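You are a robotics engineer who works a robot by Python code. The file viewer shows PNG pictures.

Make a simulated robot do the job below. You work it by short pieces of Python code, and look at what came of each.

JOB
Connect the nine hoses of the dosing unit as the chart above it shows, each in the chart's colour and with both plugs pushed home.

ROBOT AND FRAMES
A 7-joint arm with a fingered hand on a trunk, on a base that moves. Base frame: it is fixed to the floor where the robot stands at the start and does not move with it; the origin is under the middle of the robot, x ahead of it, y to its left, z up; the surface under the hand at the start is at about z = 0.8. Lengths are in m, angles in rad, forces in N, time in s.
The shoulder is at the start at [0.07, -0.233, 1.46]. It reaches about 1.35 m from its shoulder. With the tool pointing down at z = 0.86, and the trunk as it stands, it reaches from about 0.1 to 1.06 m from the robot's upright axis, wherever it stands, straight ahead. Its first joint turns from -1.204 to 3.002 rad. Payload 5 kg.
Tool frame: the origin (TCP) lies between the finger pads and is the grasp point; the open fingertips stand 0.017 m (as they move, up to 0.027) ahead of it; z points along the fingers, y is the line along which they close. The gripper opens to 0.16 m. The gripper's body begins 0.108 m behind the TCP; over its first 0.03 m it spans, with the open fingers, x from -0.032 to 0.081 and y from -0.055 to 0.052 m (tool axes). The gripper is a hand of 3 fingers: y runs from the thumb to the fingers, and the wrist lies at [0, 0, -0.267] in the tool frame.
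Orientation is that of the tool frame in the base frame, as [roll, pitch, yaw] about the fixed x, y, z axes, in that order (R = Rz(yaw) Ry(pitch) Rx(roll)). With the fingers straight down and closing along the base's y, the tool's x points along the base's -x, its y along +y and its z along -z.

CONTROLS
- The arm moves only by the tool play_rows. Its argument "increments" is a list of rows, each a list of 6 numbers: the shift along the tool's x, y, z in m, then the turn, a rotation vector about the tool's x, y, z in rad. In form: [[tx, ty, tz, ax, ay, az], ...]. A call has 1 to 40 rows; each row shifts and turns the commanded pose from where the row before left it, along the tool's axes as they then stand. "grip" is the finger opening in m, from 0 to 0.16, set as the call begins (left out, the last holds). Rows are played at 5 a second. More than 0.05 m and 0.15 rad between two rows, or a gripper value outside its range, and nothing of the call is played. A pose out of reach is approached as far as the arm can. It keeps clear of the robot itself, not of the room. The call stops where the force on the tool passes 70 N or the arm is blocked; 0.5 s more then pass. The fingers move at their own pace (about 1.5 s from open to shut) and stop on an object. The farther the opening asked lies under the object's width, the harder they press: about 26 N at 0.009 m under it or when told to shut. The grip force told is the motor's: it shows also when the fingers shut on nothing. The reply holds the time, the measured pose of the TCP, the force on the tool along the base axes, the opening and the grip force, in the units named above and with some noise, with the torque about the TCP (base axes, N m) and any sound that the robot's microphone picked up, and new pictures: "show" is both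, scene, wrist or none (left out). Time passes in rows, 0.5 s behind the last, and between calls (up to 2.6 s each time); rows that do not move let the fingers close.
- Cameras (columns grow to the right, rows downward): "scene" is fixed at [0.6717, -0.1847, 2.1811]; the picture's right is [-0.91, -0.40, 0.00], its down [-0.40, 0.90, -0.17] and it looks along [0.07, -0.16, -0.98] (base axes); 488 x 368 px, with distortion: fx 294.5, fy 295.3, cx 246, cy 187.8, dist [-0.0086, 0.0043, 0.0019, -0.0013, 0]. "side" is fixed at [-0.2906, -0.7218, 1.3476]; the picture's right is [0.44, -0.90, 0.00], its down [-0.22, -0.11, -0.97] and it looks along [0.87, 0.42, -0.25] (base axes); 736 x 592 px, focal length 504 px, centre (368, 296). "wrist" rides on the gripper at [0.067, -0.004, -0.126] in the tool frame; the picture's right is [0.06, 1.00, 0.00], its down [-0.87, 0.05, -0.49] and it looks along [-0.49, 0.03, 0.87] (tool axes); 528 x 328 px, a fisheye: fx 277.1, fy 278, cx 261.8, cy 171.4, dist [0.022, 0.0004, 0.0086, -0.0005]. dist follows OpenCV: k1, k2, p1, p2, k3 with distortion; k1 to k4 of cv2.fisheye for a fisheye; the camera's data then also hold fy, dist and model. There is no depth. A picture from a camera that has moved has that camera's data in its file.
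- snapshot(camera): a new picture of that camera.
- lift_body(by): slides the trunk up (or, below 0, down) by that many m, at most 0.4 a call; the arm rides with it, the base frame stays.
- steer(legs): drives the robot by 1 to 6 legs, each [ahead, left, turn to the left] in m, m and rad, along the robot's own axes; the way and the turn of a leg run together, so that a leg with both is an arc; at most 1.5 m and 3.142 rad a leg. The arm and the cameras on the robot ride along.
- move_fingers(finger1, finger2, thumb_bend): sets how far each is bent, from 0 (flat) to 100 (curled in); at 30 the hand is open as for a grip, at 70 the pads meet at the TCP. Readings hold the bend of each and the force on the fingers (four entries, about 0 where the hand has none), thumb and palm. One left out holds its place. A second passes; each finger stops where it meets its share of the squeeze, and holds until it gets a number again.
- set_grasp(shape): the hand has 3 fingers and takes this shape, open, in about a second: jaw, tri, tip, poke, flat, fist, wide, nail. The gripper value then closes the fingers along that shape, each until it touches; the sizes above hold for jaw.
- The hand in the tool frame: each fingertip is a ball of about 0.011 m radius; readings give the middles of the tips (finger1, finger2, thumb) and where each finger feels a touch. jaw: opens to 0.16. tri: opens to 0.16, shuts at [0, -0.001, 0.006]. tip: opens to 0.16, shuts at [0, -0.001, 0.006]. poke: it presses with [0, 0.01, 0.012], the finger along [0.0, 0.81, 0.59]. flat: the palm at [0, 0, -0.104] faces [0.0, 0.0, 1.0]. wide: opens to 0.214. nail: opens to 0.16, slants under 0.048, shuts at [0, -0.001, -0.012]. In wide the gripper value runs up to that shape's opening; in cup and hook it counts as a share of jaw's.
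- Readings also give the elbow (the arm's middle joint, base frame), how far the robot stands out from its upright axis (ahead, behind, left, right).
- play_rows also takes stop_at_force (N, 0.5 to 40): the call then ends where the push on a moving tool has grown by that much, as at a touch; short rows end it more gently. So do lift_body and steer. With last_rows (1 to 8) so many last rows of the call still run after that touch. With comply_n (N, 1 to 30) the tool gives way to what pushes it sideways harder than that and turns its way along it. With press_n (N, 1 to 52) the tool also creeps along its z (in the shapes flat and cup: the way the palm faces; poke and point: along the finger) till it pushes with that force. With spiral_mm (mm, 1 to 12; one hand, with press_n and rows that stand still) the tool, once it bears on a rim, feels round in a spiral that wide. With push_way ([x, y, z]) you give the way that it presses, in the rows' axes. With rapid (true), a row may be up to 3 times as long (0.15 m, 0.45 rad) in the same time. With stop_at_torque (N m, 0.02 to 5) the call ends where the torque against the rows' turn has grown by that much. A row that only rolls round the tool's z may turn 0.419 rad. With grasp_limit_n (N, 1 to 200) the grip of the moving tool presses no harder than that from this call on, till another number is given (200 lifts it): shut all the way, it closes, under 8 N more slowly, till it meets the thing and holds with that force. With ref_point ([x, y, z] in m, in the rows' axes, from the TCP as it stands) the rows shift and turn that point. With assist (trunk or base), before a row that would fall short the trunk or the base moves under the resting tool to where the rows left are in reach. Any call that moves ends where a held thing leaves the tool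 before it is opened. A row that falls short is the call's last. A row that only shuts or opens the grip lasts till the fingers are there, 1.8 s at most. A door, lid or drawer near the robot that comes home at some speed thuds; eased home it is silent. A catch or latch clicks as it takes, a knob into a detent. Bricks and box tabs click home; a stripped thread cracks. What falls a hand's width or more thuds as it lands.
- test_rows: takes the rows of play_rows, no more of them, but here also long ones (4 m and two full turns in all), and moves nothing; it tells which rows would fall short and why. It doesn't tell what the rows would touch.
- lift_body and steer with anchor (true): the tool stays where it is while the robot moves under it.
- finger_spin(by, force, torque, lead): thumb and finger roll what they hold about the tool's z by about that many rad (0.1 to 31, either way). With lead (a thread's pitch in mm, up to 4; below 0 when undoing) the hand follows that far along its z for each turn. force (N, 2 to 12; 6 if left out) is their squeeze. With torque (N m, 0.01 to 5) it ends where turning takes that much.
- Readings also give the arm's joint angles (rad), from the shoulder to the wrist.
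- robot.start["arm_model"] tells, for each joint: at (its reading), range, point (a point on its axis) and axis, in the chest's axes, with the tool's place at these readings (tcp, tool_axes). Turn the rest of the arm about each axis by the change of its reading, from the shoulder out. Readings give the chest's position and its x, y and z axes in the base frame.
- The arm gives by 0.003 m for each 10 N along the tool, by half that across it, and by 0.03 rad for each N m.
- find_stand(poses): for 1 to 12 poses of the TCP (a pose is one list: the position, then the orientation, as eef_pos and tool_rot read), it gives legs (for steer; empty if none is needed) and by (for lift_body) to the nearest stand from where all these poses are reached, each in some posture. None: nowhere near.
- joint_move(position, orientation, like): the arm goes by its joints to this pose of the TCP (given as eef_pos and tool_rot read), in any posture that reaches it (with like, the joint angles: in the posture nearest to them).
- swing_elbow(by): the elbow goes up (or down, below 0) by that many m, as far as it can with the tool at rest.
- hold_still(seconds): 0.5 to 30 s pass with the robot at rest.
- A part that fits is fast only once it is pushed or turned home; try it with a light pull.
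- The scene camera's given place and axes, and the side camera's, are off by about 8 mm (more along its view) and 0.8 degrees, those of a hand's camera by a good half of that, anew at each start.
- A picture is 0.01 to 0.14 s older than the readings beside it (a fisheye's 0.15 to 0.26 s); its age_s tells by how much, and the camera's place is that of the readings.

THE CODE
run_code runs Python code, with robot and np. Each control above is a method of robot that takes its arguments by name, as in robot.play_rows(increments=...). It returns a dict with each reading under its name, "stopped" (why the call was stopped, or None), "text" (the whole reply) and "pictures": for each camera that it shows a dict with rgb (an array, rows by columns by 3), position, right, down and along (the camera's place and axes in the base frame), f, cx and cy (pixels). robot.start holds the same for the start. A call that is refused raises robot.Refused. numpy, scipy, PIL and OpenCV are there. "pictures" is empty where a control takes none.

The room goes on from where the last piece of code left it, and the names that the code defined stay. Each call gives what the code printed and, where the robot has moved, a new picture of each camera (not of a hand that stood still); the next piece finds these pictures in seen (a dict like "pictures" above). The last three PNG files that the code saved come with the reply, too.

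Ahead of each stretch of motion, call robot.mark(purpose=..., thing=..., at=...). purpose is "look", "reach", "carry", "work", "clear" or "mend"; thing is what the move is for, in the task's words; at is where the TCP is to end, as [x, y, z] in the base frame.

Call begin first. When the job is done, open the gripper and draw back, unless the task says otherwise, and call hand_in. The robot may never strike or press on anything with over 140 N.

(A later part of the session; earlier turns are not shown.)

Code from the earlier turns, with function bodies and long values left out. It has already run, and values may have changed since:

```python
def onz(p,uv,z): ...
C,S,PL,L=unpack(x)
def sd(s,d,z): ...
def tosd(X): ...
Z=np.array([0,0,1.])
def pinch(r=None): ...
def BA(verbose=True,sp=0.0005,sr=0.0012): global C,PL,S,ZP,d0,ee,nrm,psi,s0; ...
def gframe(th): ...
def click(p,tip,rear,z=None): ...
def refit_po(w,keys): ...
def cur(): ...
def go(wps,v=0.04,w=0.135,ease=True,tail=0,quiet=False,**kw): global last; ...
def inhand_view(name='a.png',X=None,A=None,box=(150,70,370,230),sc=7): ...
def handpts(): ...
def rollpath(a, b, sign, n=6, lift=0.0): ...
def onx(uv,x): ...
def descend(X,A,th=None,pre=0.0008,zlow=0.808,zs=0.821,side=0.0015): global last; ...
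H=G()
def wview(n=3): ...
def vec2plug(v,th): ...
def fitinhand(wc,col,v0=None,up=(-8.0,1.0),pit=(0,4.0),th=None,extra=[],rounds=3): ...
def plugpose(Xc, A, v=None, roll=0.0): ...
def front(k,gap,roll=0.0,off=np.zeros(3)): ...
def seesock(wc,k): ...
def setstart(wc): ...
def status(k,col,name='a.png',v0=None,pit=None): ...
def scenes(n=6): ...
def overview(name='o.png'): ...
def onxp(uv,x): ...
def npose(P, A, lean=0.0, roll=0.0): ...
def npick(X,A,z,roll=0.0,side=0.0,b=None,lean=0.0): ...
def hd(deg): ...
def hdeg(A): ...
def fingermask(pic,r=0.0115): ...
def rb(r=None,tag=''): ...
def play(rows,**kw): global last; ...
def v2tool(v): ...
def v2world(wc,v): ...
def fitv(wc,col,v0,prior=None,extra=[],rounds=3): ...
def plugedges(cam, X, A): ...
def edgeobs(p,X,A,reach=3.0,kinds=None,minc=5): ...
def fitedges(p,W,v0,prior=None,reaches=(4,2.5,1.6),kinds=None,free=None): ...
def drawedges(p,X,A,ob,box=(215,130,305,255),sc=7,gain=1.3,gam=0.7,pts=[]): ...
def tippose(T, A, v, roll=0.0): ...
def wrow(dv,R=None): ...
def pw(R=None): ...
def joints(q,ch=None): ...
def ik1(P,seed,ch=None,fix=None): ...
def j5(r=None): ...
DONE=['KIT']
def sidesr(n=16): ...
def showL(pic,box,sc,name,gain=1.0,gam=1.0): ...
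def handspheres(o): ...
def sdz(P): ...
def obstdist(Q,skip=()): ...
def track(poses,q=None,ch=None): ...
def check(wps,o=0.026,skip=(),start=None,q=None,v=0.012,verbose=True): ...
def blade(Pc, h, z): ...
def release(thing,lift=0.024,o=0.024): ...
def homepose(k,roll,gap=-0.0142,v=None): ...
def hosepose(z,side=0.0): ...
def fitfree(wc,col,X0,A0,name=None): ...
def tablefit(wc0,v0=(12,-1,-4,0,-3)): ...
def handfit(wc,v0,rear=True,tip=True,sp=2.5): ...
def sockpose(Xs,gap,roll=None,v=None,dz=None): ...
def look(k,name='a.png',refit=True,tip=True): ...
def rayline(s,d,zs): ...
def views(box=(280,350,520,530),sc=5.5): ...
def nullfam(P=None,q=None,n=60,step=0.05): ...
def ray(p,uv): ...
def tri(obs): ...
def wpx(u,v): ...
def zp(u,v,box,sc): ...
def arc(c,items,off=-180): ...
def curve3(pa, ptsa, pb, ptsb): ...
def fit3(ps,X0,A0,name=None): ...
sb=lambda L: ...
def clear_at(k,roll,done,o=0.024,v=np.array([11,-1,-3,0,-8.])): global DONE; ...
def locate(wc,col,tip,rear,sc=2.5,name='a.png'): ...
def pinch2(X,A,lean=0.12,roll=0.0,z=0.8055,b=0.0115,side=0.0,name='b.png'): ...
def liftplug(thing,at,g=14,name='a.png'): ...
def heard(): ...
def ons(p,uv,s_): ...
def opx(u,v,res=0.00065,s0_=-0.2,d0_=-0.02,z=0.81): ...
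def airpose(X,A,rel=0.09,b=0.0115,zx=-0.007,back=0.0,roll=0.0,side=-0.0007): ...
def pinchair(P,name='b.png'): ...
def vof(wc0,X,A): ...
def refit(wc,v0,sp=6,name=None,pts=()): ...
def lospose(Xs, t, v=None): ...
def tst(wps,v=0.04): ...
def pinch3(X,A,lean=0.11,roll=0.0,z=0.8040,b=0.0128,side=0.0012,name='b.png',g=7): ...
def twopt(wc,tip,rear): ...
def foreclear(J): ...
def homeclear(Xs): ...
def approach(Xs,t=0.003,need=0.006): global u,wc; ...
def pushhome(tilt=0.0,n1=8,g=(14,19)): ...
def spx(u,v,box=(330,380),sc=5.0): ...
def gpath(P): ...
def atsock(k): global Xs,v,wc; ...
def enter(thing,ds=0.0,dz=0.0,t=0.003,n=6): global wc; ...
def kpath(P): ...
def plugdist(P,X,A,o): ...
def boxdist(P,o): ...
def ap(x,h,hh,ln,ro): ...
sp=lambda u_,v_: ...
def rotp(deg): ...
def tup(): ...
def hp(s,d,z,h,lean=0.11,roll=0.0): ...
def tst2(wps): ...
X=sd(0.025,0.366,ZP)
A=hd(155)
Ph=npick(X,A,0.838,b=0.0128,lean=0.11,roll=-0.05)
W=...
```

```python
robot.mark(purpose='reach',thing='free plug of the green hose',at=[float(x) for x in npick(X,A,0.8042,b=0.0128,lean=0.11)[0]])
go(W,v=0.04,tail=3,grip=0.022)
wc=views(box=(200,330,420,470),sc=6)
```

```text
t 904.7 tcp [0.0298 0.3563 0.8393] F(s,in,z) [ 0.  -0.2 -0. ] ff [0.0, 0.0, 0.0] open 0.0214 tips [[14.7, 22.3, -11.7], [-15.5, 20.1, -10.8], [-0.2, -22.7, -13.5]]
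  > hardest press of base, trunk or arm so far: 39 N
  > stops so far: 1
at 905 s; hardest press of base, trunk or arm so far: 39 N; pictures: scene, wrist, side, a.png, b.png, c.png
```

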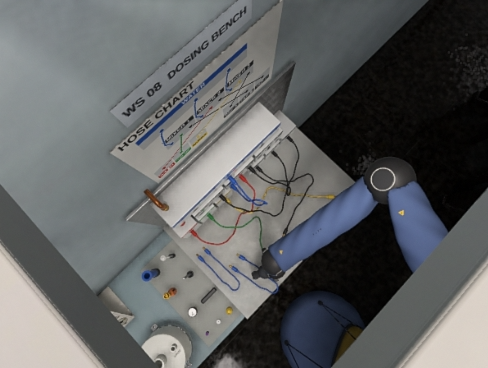

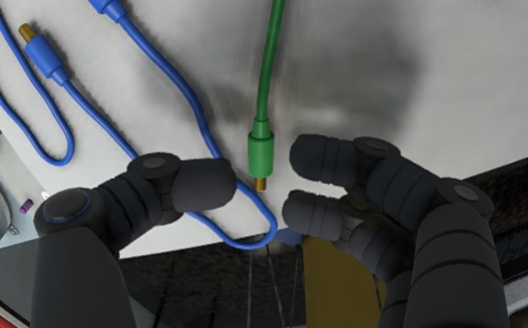

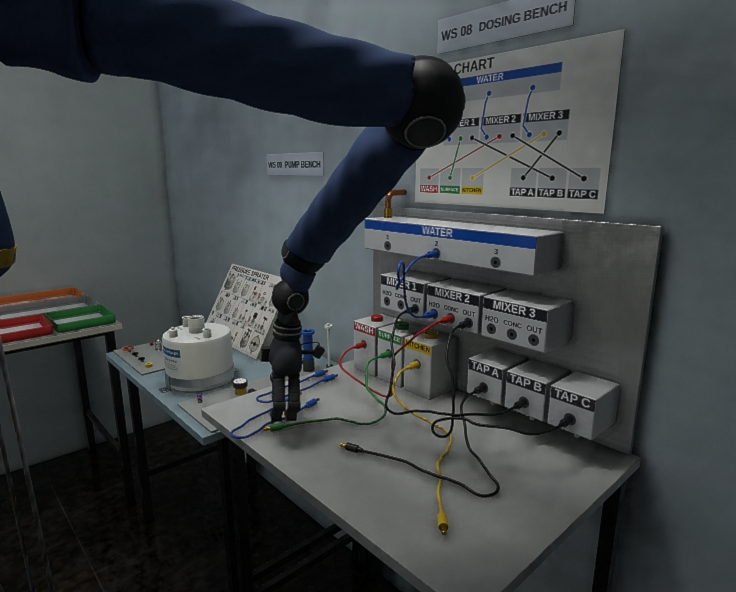

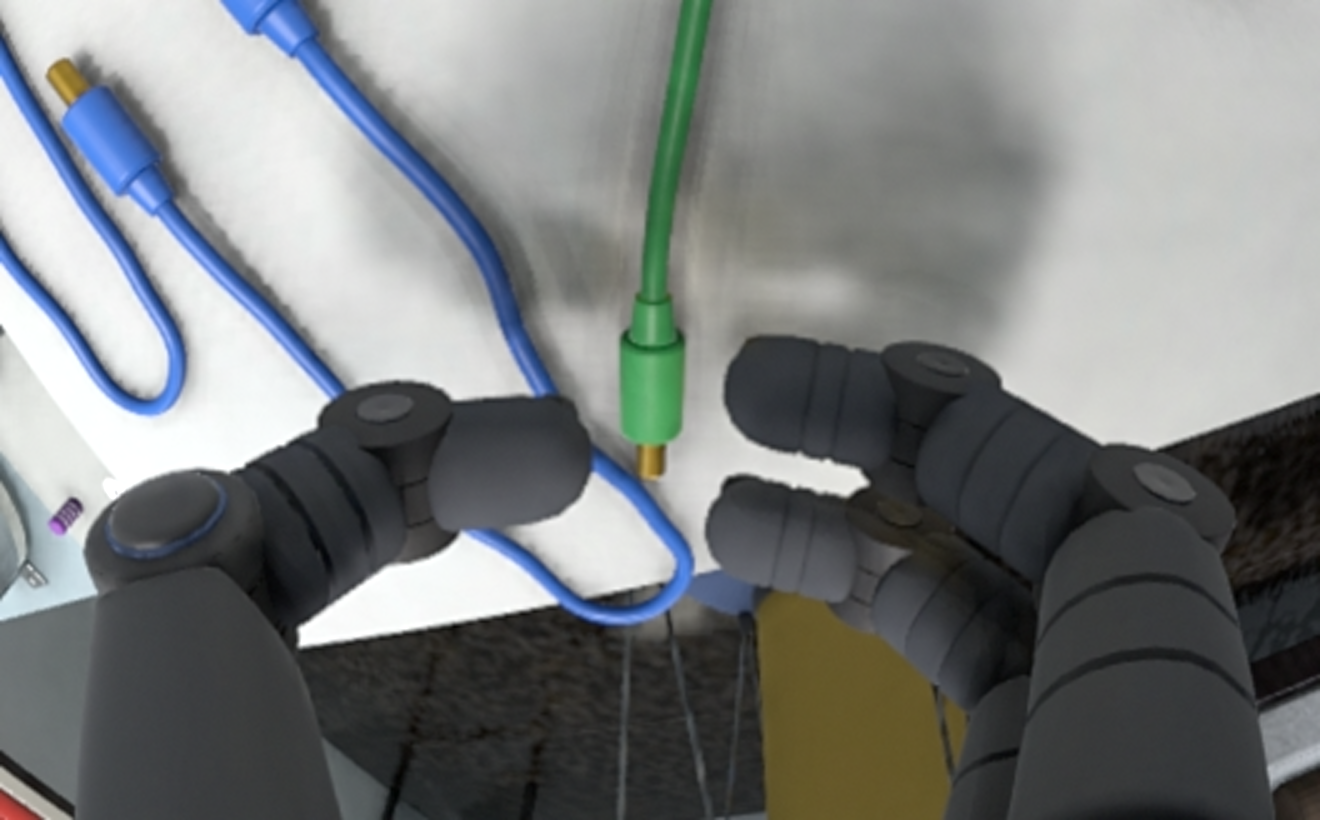

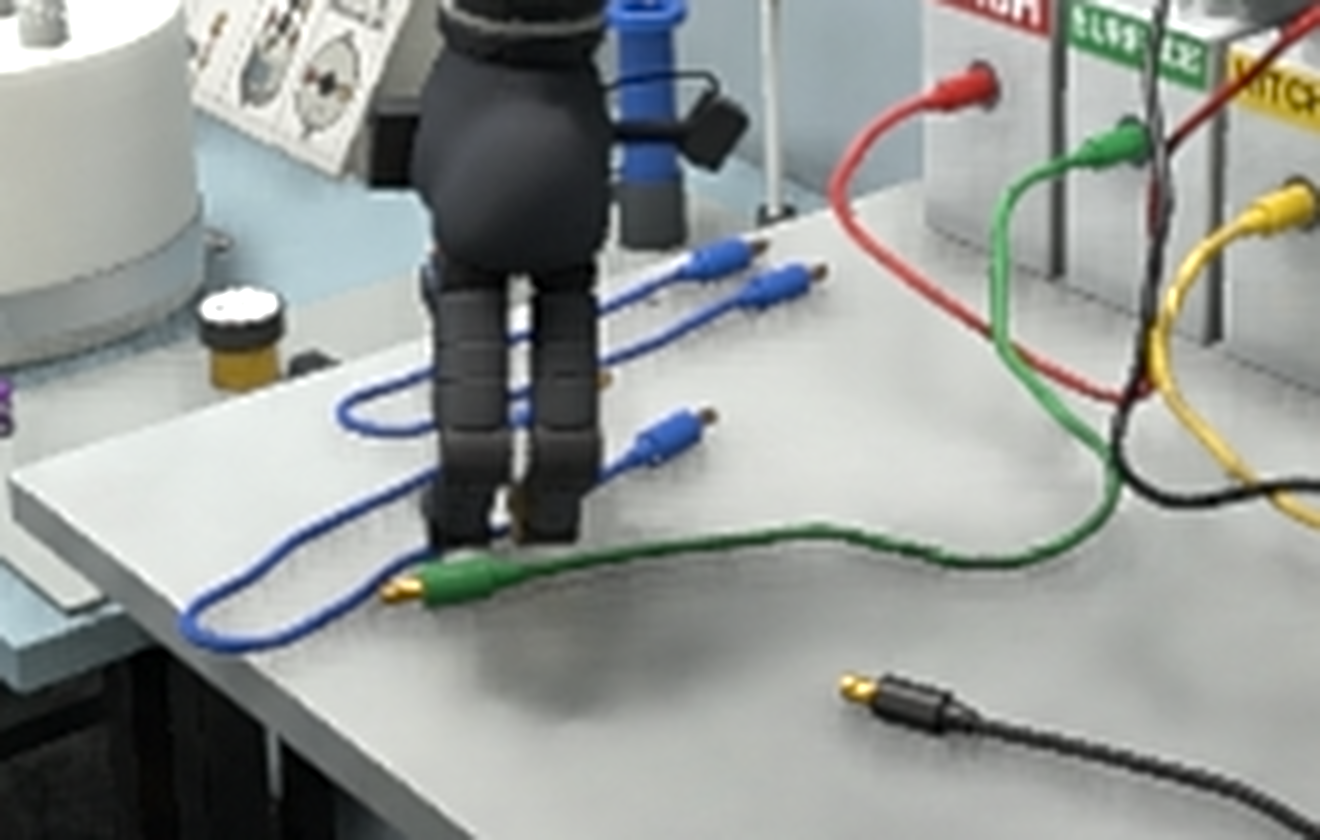

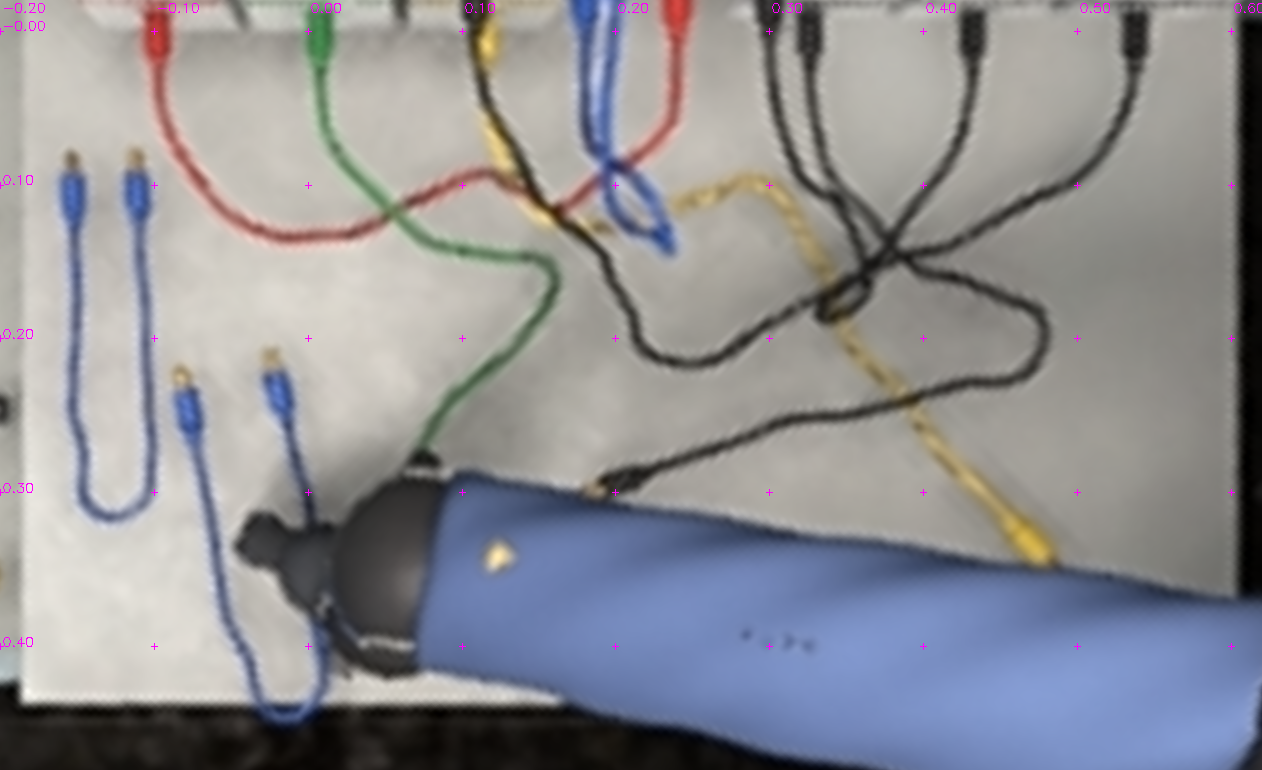

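```python
X,A=locate(wc,'G',(650,479),(654,296))
U=np.cross(Z,A)
for px in [(470,230),(500,290),(515,335),(545,390),(610,470)]:
    for zz in (0.8035,0.812):
        p=onz(wc,wpx(*px),zz)-X; print(px,zz,'along %.1f side %.1f'%(p@A*1000,p@U*1000),end=' | ')
    print()
```

```text
fit [0.0255 0.3624 0.8085] 157.9 pitch 0.8 vs area fit [ 0.5 -0.7  0. ] 0.3 res 0.28 64 in tool [-4.8  1.  31. ]
(470, 230) 0.8035 along -36.4 side -41.9 | (470, 230) 0.812 along -39.4 side -39.0 | 
(500, 290) 0.8035 along -21.3 side -36.2 | (500, 290) 0.812 along -25.2 side -33.6 | 
(515, 335) 0.8035 along -9.4 side -33.7 | (515, 335) 0.812 along -13.9 side -31.2 | 
(545, 390) 0.8035 along 6.3 side -27.4 | (545, 390) 0.812 along 0.8 side -25.3 | 
(610, 470) 0.8035 along 31.4 side -11.4 | (610, 470) 0.812 along 24.5 side -10.3 |
at 905 s; hardest press of base, trunk or arm so far: 39 N; pictures: a.png
```

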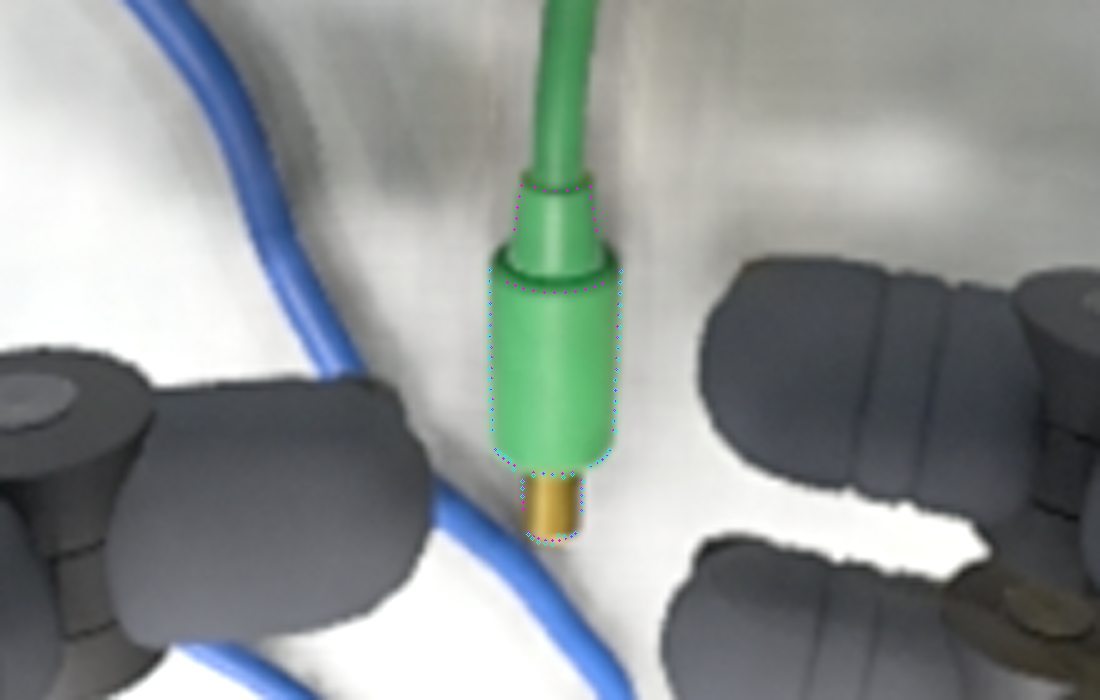

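```python
setstart(wc)
wc=pinch3(X,A,lean=0.11,roll=-0.06,z=0.8044,b=0.0124,side=0.0006)
k='M1C'; H.roll=-0.28; H.dz=0.0
Pend=sockpose(S[k]-Z*0.003,0.025); print(tosd(Pend[0]))
Wa=[hp(0.028,0.35,0.83,157,0.11,-0.06),hp(0.012,0.335,0.89,145,0.12,-0.07),hp(-0.015,0.28,0.96,105,0.13,-0.12)]
Wb=[hp(-0.01,0.195,1.01,60,0.13,-0.2),hp(0.018,0.12,1.025,25,0.12,-0.27),hp(0.04,0.078,1.023,6,0.11,-0.28),Pend]
print(tst2(Wa+Wb+[sockpose(S[k],-0.0142)])); q=check(Wa+Wb+[sockpose(S[k],-0.0142)],o=0.006)
```

```text
t 906.6 tcp [0.0321 0.3527 0.8039] F(s,in,z) [ 0.   0.8 -0.4] ff [0.0, 0.0, 0.1] open 0.0214 tips [[14.7, 22.3, -11.7], [-15.5, 20.1, -10.8], [-0.2, -22.7, -13.5]]
  > hardest press of base, trunk or arm so far: 39 N
  > stops so far: 1
 t 908.4 tcp [0.0324 0.352  0.805 ] F(s,in,z) [ 0.2 -0.   0.4] ff [2.2, 4.6, 6.6] open 0.005 tips [[15.5, 10.5, -12.4], [-14.8, 13.7, -11.0], [0.1, -17.4, -12.6]]
  > touch: [[0.0093, 0.0029, -0.0029], [-0.0107, 0.0058, -0.0013], [-0.0049, -0.0088, -0.0017]]
  > hardest press of base, trunk or arm so far: 39 N
  > stops so far: 1
on bench v [14.1  0.1 -0.8 -1.3 -6.5] world pitch 0.1 res 0.29 37
[0.0511 0.0655 1.0216]
15
every row is in reach
fingertips at the last pose, as now bent (base frame): [[0.813, -0.222, 1.033], [0.843, -0.228, 1.034], [0.818, -0.251, 1.043]]
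40 steps; {'mixers': (1, 'frontf', 39), 'water': (7, 'palm-135', 39), 'M1O': (8, 'thumb', 39), 'table': (15, 'rearf', 0)} q end [ 1.52  0.65 -1.87  1.3  -1.43 -0.19  1.01] min margin j5 0.02 j5 [-0.038  0.052  1.372]
at 908 s; hardest press of base, trunk or arm so far: 39 N; pictures: scene, wrist, side, b.png
```

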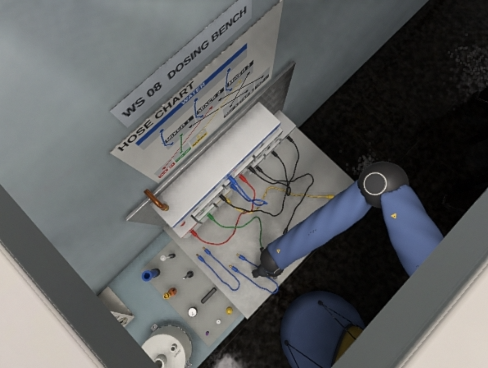

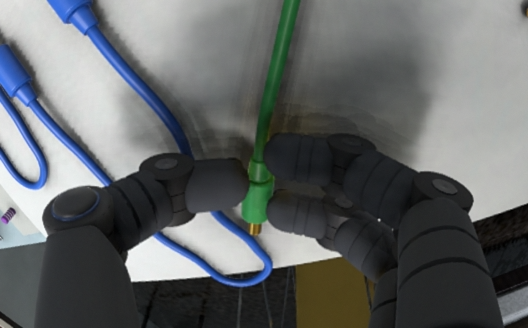

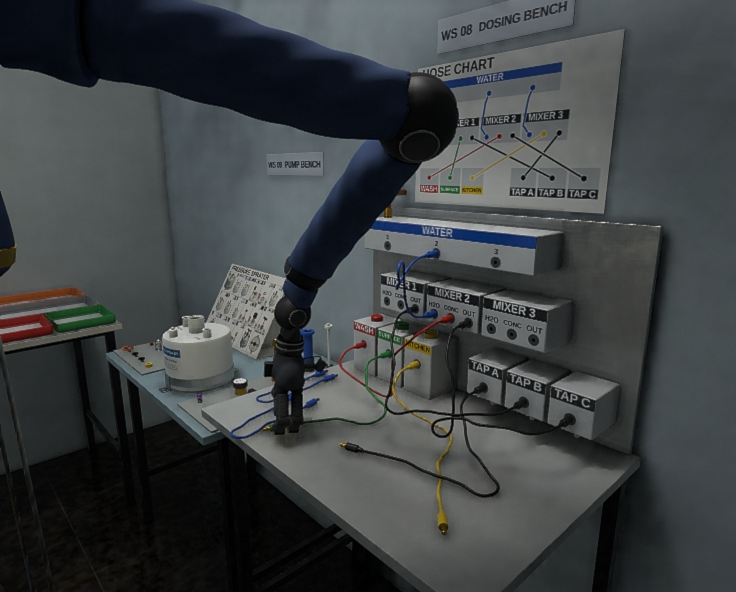

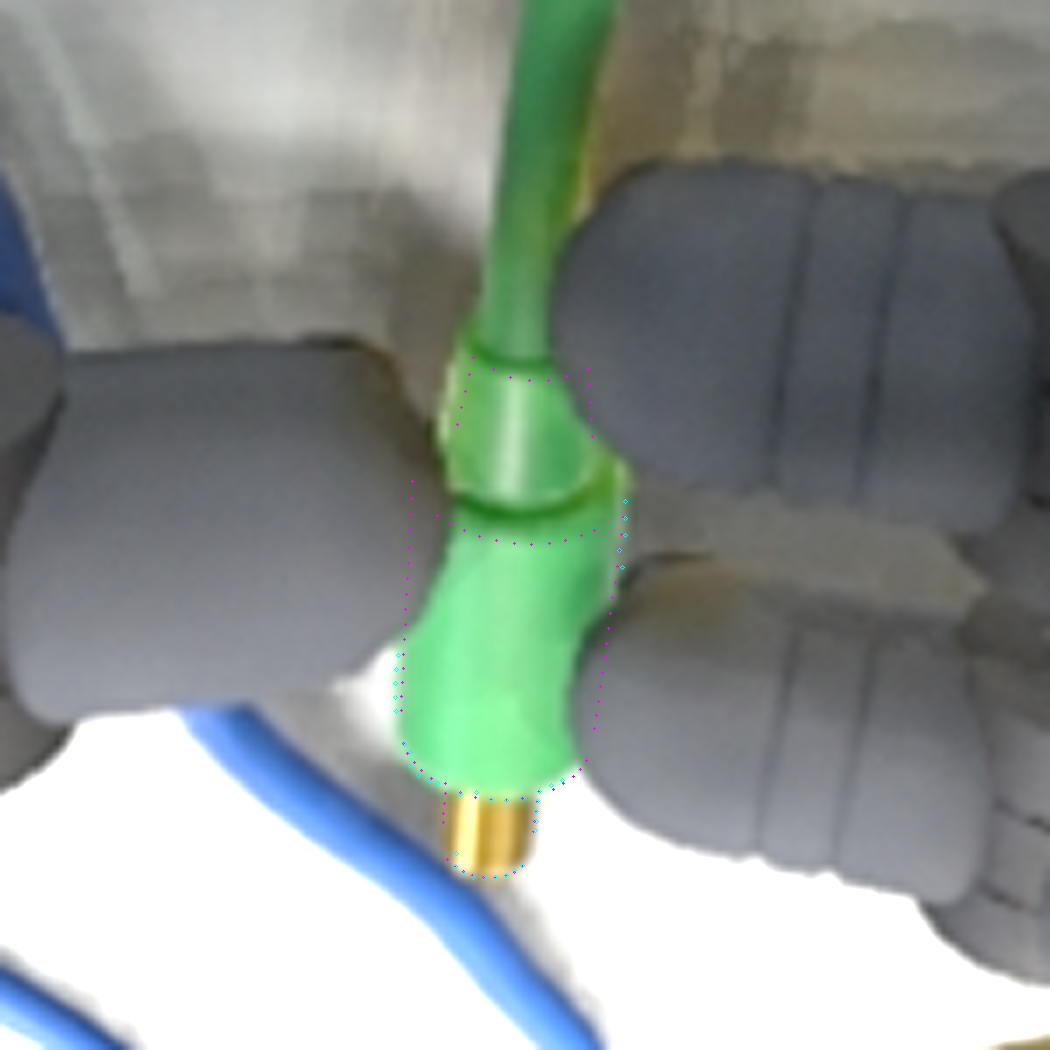

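```python
robot.mark(purpose='carry',thing='green hose plug to MIXER 1 CONC',at=[float(x) for x in Pend[0]])
go(Wa+Wb[:1],v=0.023,w=0.12,grip=0.0,grasp_limit_n=11)
wc=views(box=(240,260,480,460),sc=5); v=refit(wc,H.v)
```

```text
t 912.7 tcp [-0.0096  0.1952  1.0105] F(s,in,z) [-1.3  1.  -0.3] ff [3.9, 6.8, 10.2] open 0.0043 tips [[15.5, 10.5, -12.4], [-14.8, 13.7, -11.0], [0.1, -17.4, -12.6]]
  > touch: [[0.0088, 0.0026, -0.0025], [-0.0117, 0.0072, -0.0006], [-0.0054, -0.0087, -0.0021]]
  > hardest press of base, trunk or arm so far: 39 N
  > stops so far: 1
refit [14.1  0.1 -0.5 -0.7 -5.1] score 40.1 {0: (11, -0.07), 1: (7, 0.03), 2: (5, 0.34), 3: (7, -0.04), 4: (10, 0.08), 5: (9, -0.06)}
at 913 s; hardest press of base, trunk or arm so far: 39 N; pictures: scene, wrist, side, a.png, b.png, c.png
```

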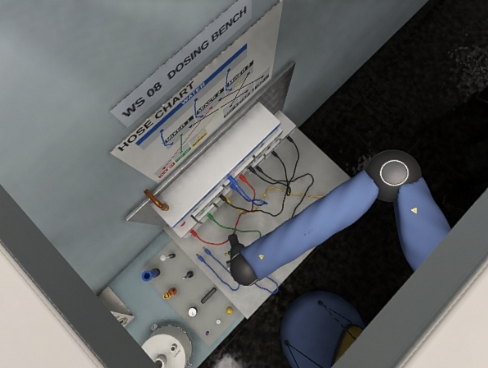

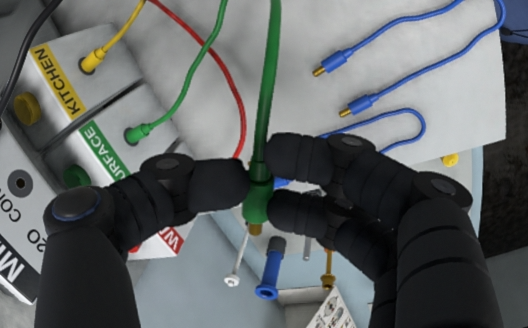

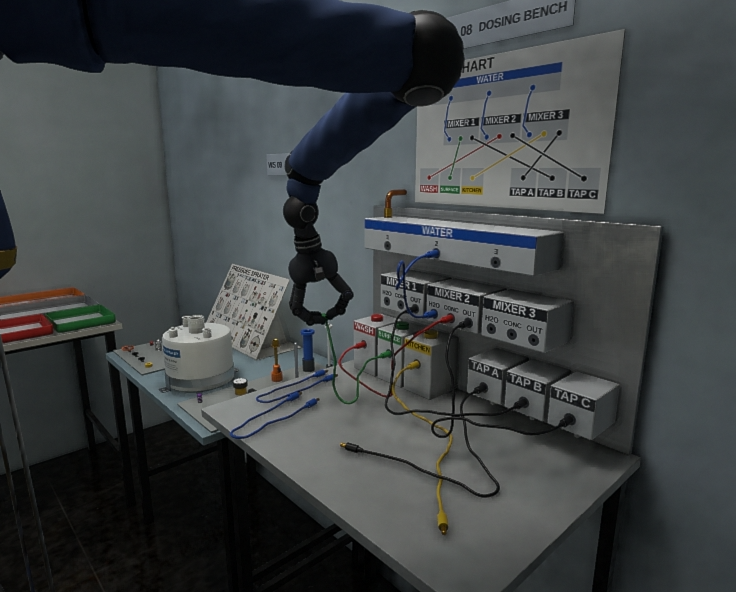

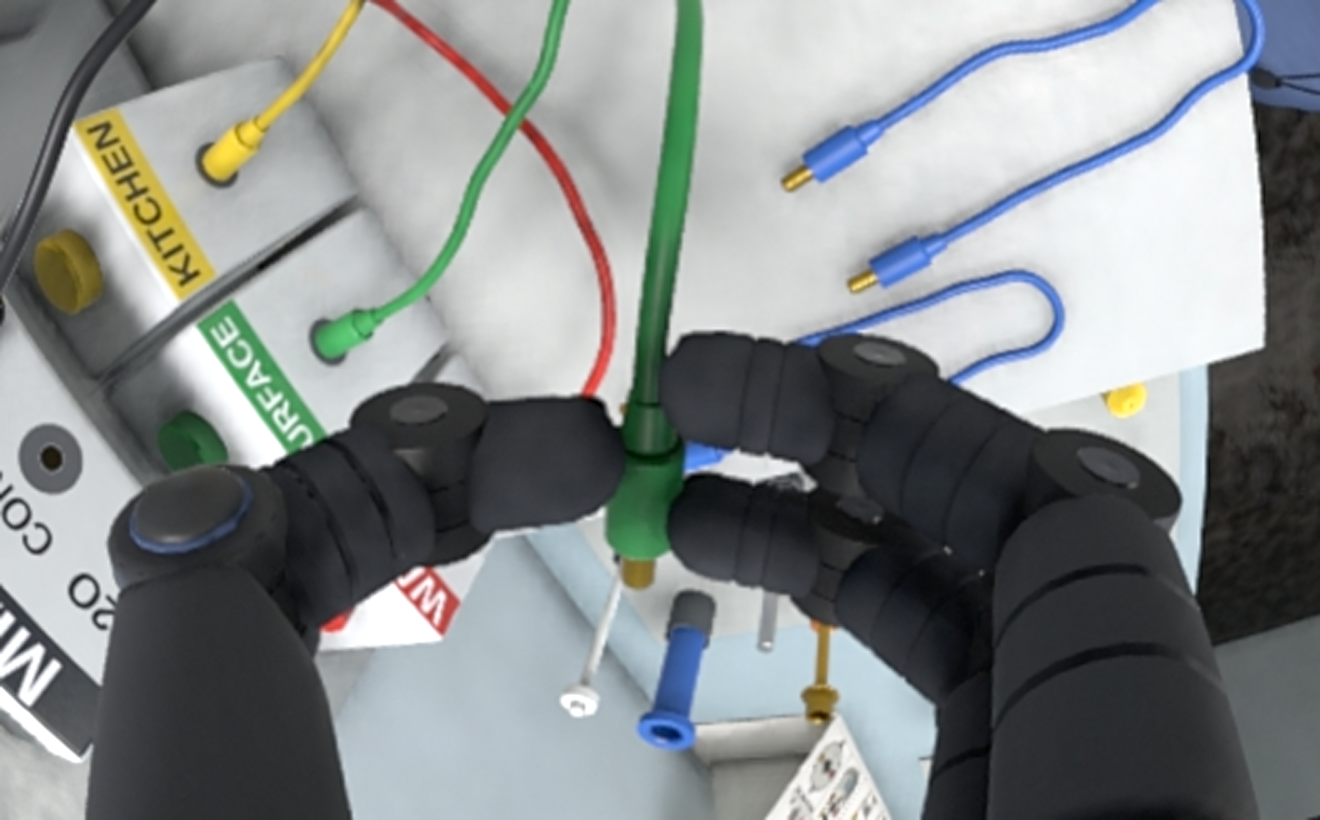

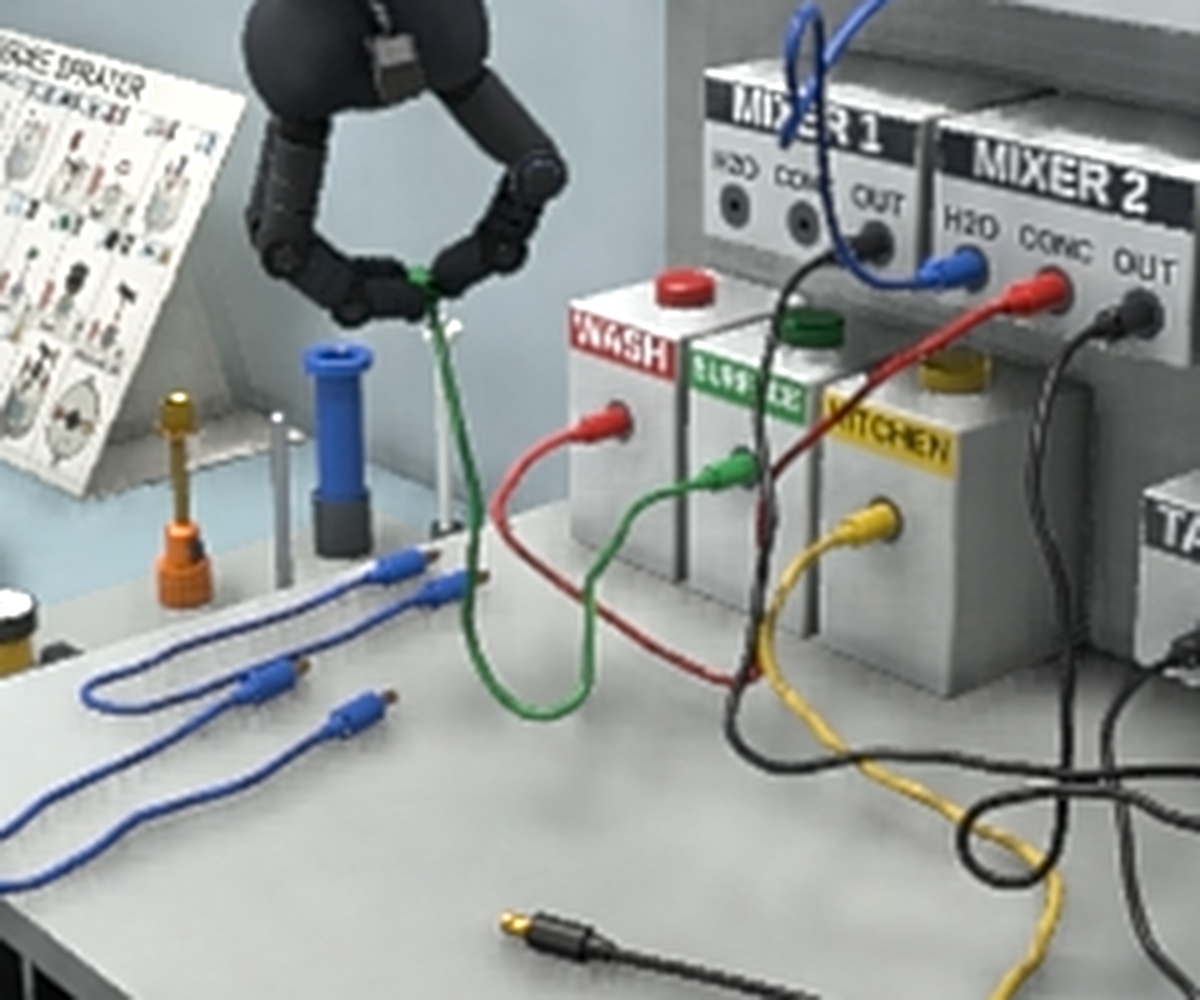

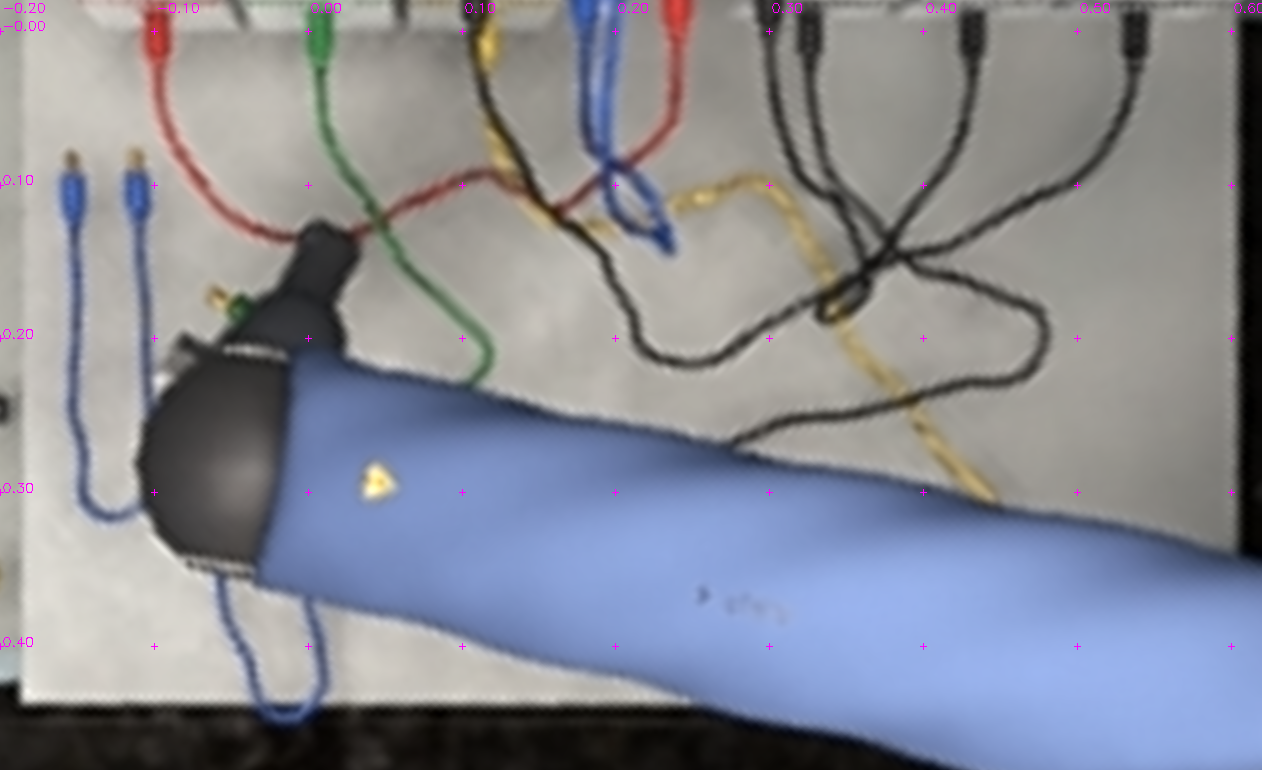

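```python
H.v=v; Pend=sockpose(S[k]-Z*0.003,0.025)
go(Wb[1:3]+[Pend],v=0.022,w=0.11,tail=4,grip=0.0,grasp_limit_n=11)
atsock(k)
sv=sidesr(4); showL(sv,(290,220,500,450),4.5,'b.png',1.5,0.85)
```

```text
t 915.9 tcp [0.0487 0.0657 1.0225] F(s,in,z) [ 0.   0.1 -0.2] ff [0.1, 8.2, 7.9] open 0.0035 tips [[14.6, 6.1, -14.1], [-15.6, 14.6, -10.8], [0.4, -15.2, -12.5]]
  > touch: [-, [-0.0103, 0.0088, -0.002], [-0.0061, -0.0083, -0.002]]
  > hardest press of base, trunk or arm so far: 39 N
  > stops so far: 1
ring (array([-1.1,  0. ,  1. ]), array([12.03, 62.  ,  0.05]))
refit [14.1  1.  -2.9 -1.6 -5.5] score 16.2 {0: (4, 0.37), 1: (6, 1.18), 2: (5, -0.35), 4: (5, -0.01), 5: (4, 0.05)}
home clear 0.076 elbow [0.4845, -0.3575, 1.5558] q [1.637, 0.653, -2.066, 1.459, -1.342, -0.113, 1.164]
at 916 s; hardest press of base, trunk or arm so far: 39 N; pictures: scene, wrist, side, a.png, b.png
```

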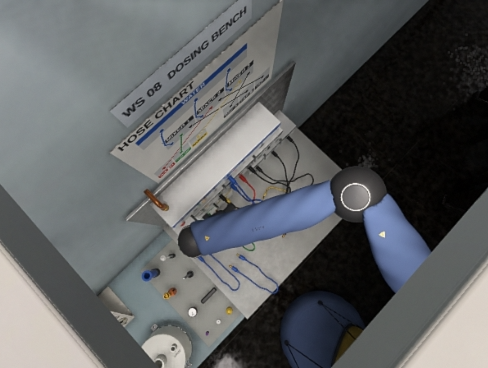

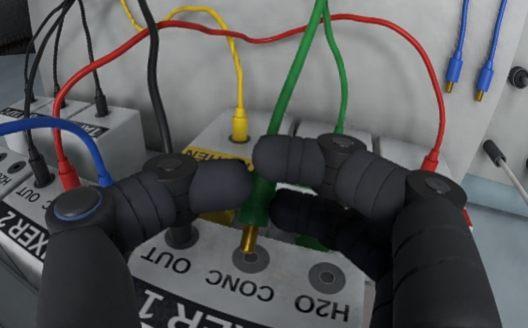

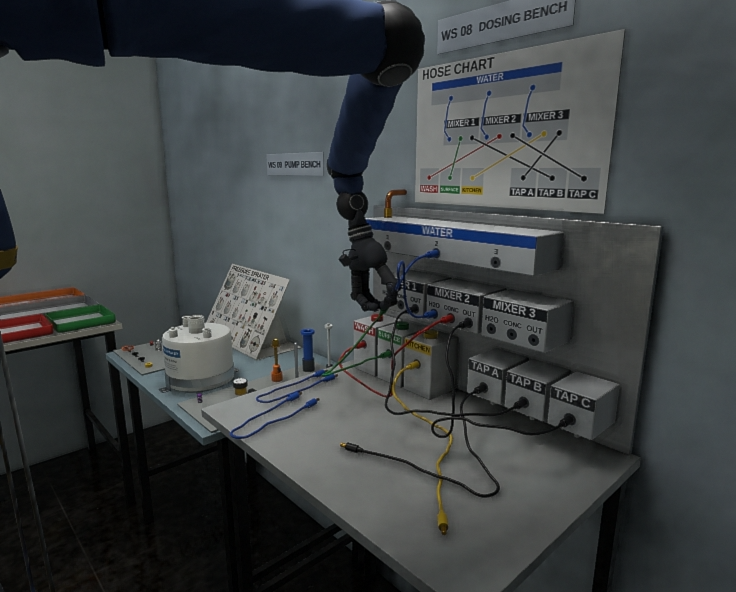

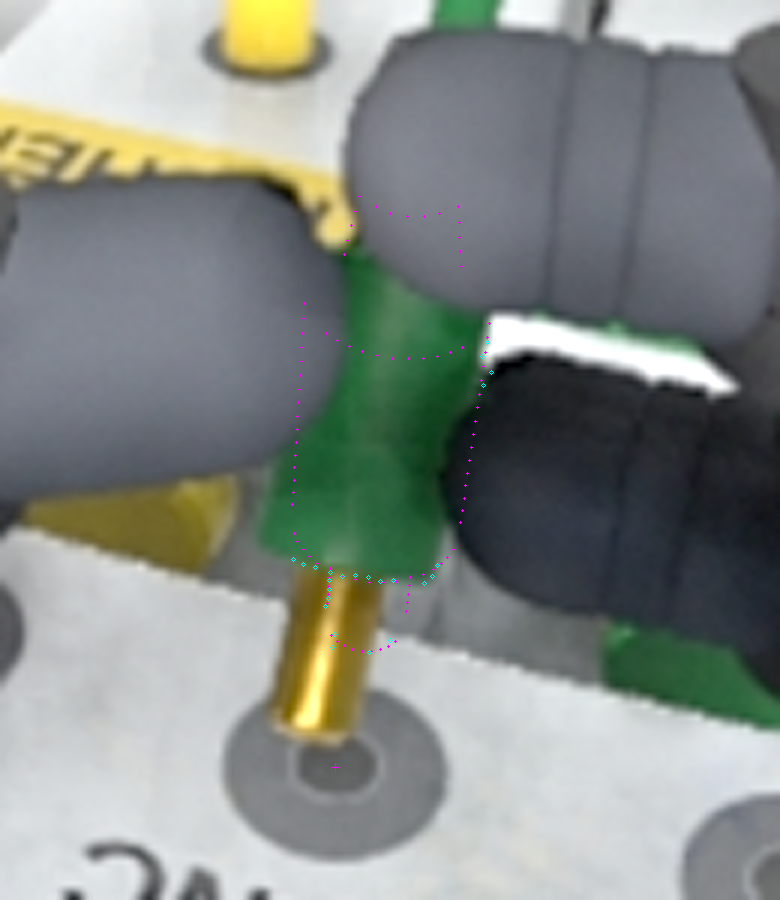

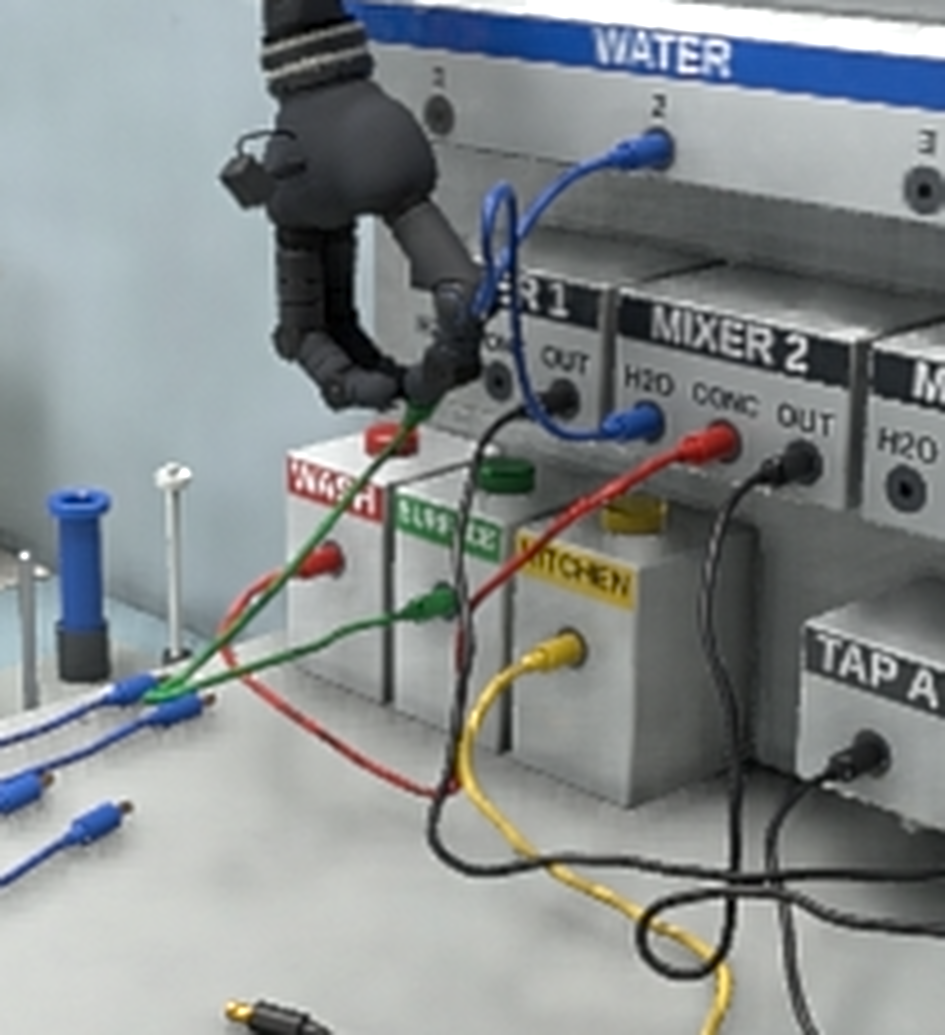

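```python
Wd=[hp(0.035,0.13,1.005,14,0.11,-0.22),hp(0.005,0.215,0.965,58,0.08,-0.12),hp(0.01,0.29,0.905,108,-0.02,-0.04),hp(0.045,0.335,0.85,148,-0.15,0.0),hp(0.06,0.342,0.822,158,-0.22,0.0)]
print(tst2(Wd)); q=check(Wd,o=0.006)
robot.mark(purpose='mend',thing='green hose plug, tipped in the fingers',at=[float(x) for x in Wd[-1][0]])
go(Wd[:3],v=0.02,w=0.11,grip=0.0,grasp_limit_n=11)
wc=views(box=(220,280,460,480),sc=5)
```

```text
14
every row is in reach
fingertips at the last pose, as now bent (base frame): [[0.531, -0.145, 0.839], [0.504, -0.132, 0.83], [0.535, -0.12, 0.835]]
33 steps; {'table': (19, 'frontf', 32)} q end [ 1.53  0.68 -2.46  1.98 -0.79 -0.56 -1.2 ] min margin j3 0.11 j5 [0.032 0.363 1.17 ]
 t 920.6 tcp [0.0089 0.2914 0.9059] F(s,in,z) [-0.7  0.6  0.9] ff [0.1, 8.2, 8.4] open 0.0007 tips [[15.4, 5.3, -14.1], [-14.7, 15.5, -8.4], [-0.2, -14.1, -13.0]]
  > touch: [-, [-0.0087, 0.0096, -0.0001], [-0.0064, -0.0078, -0.0011]]
  > hardest press of base, trunk or arm so far: 39 N
  > stops so far: 1
at 921 s; hardest press of base, trunk or arm so far: 39 N; pictures: scene, wrist, side, a.png, b.png, c.png
```

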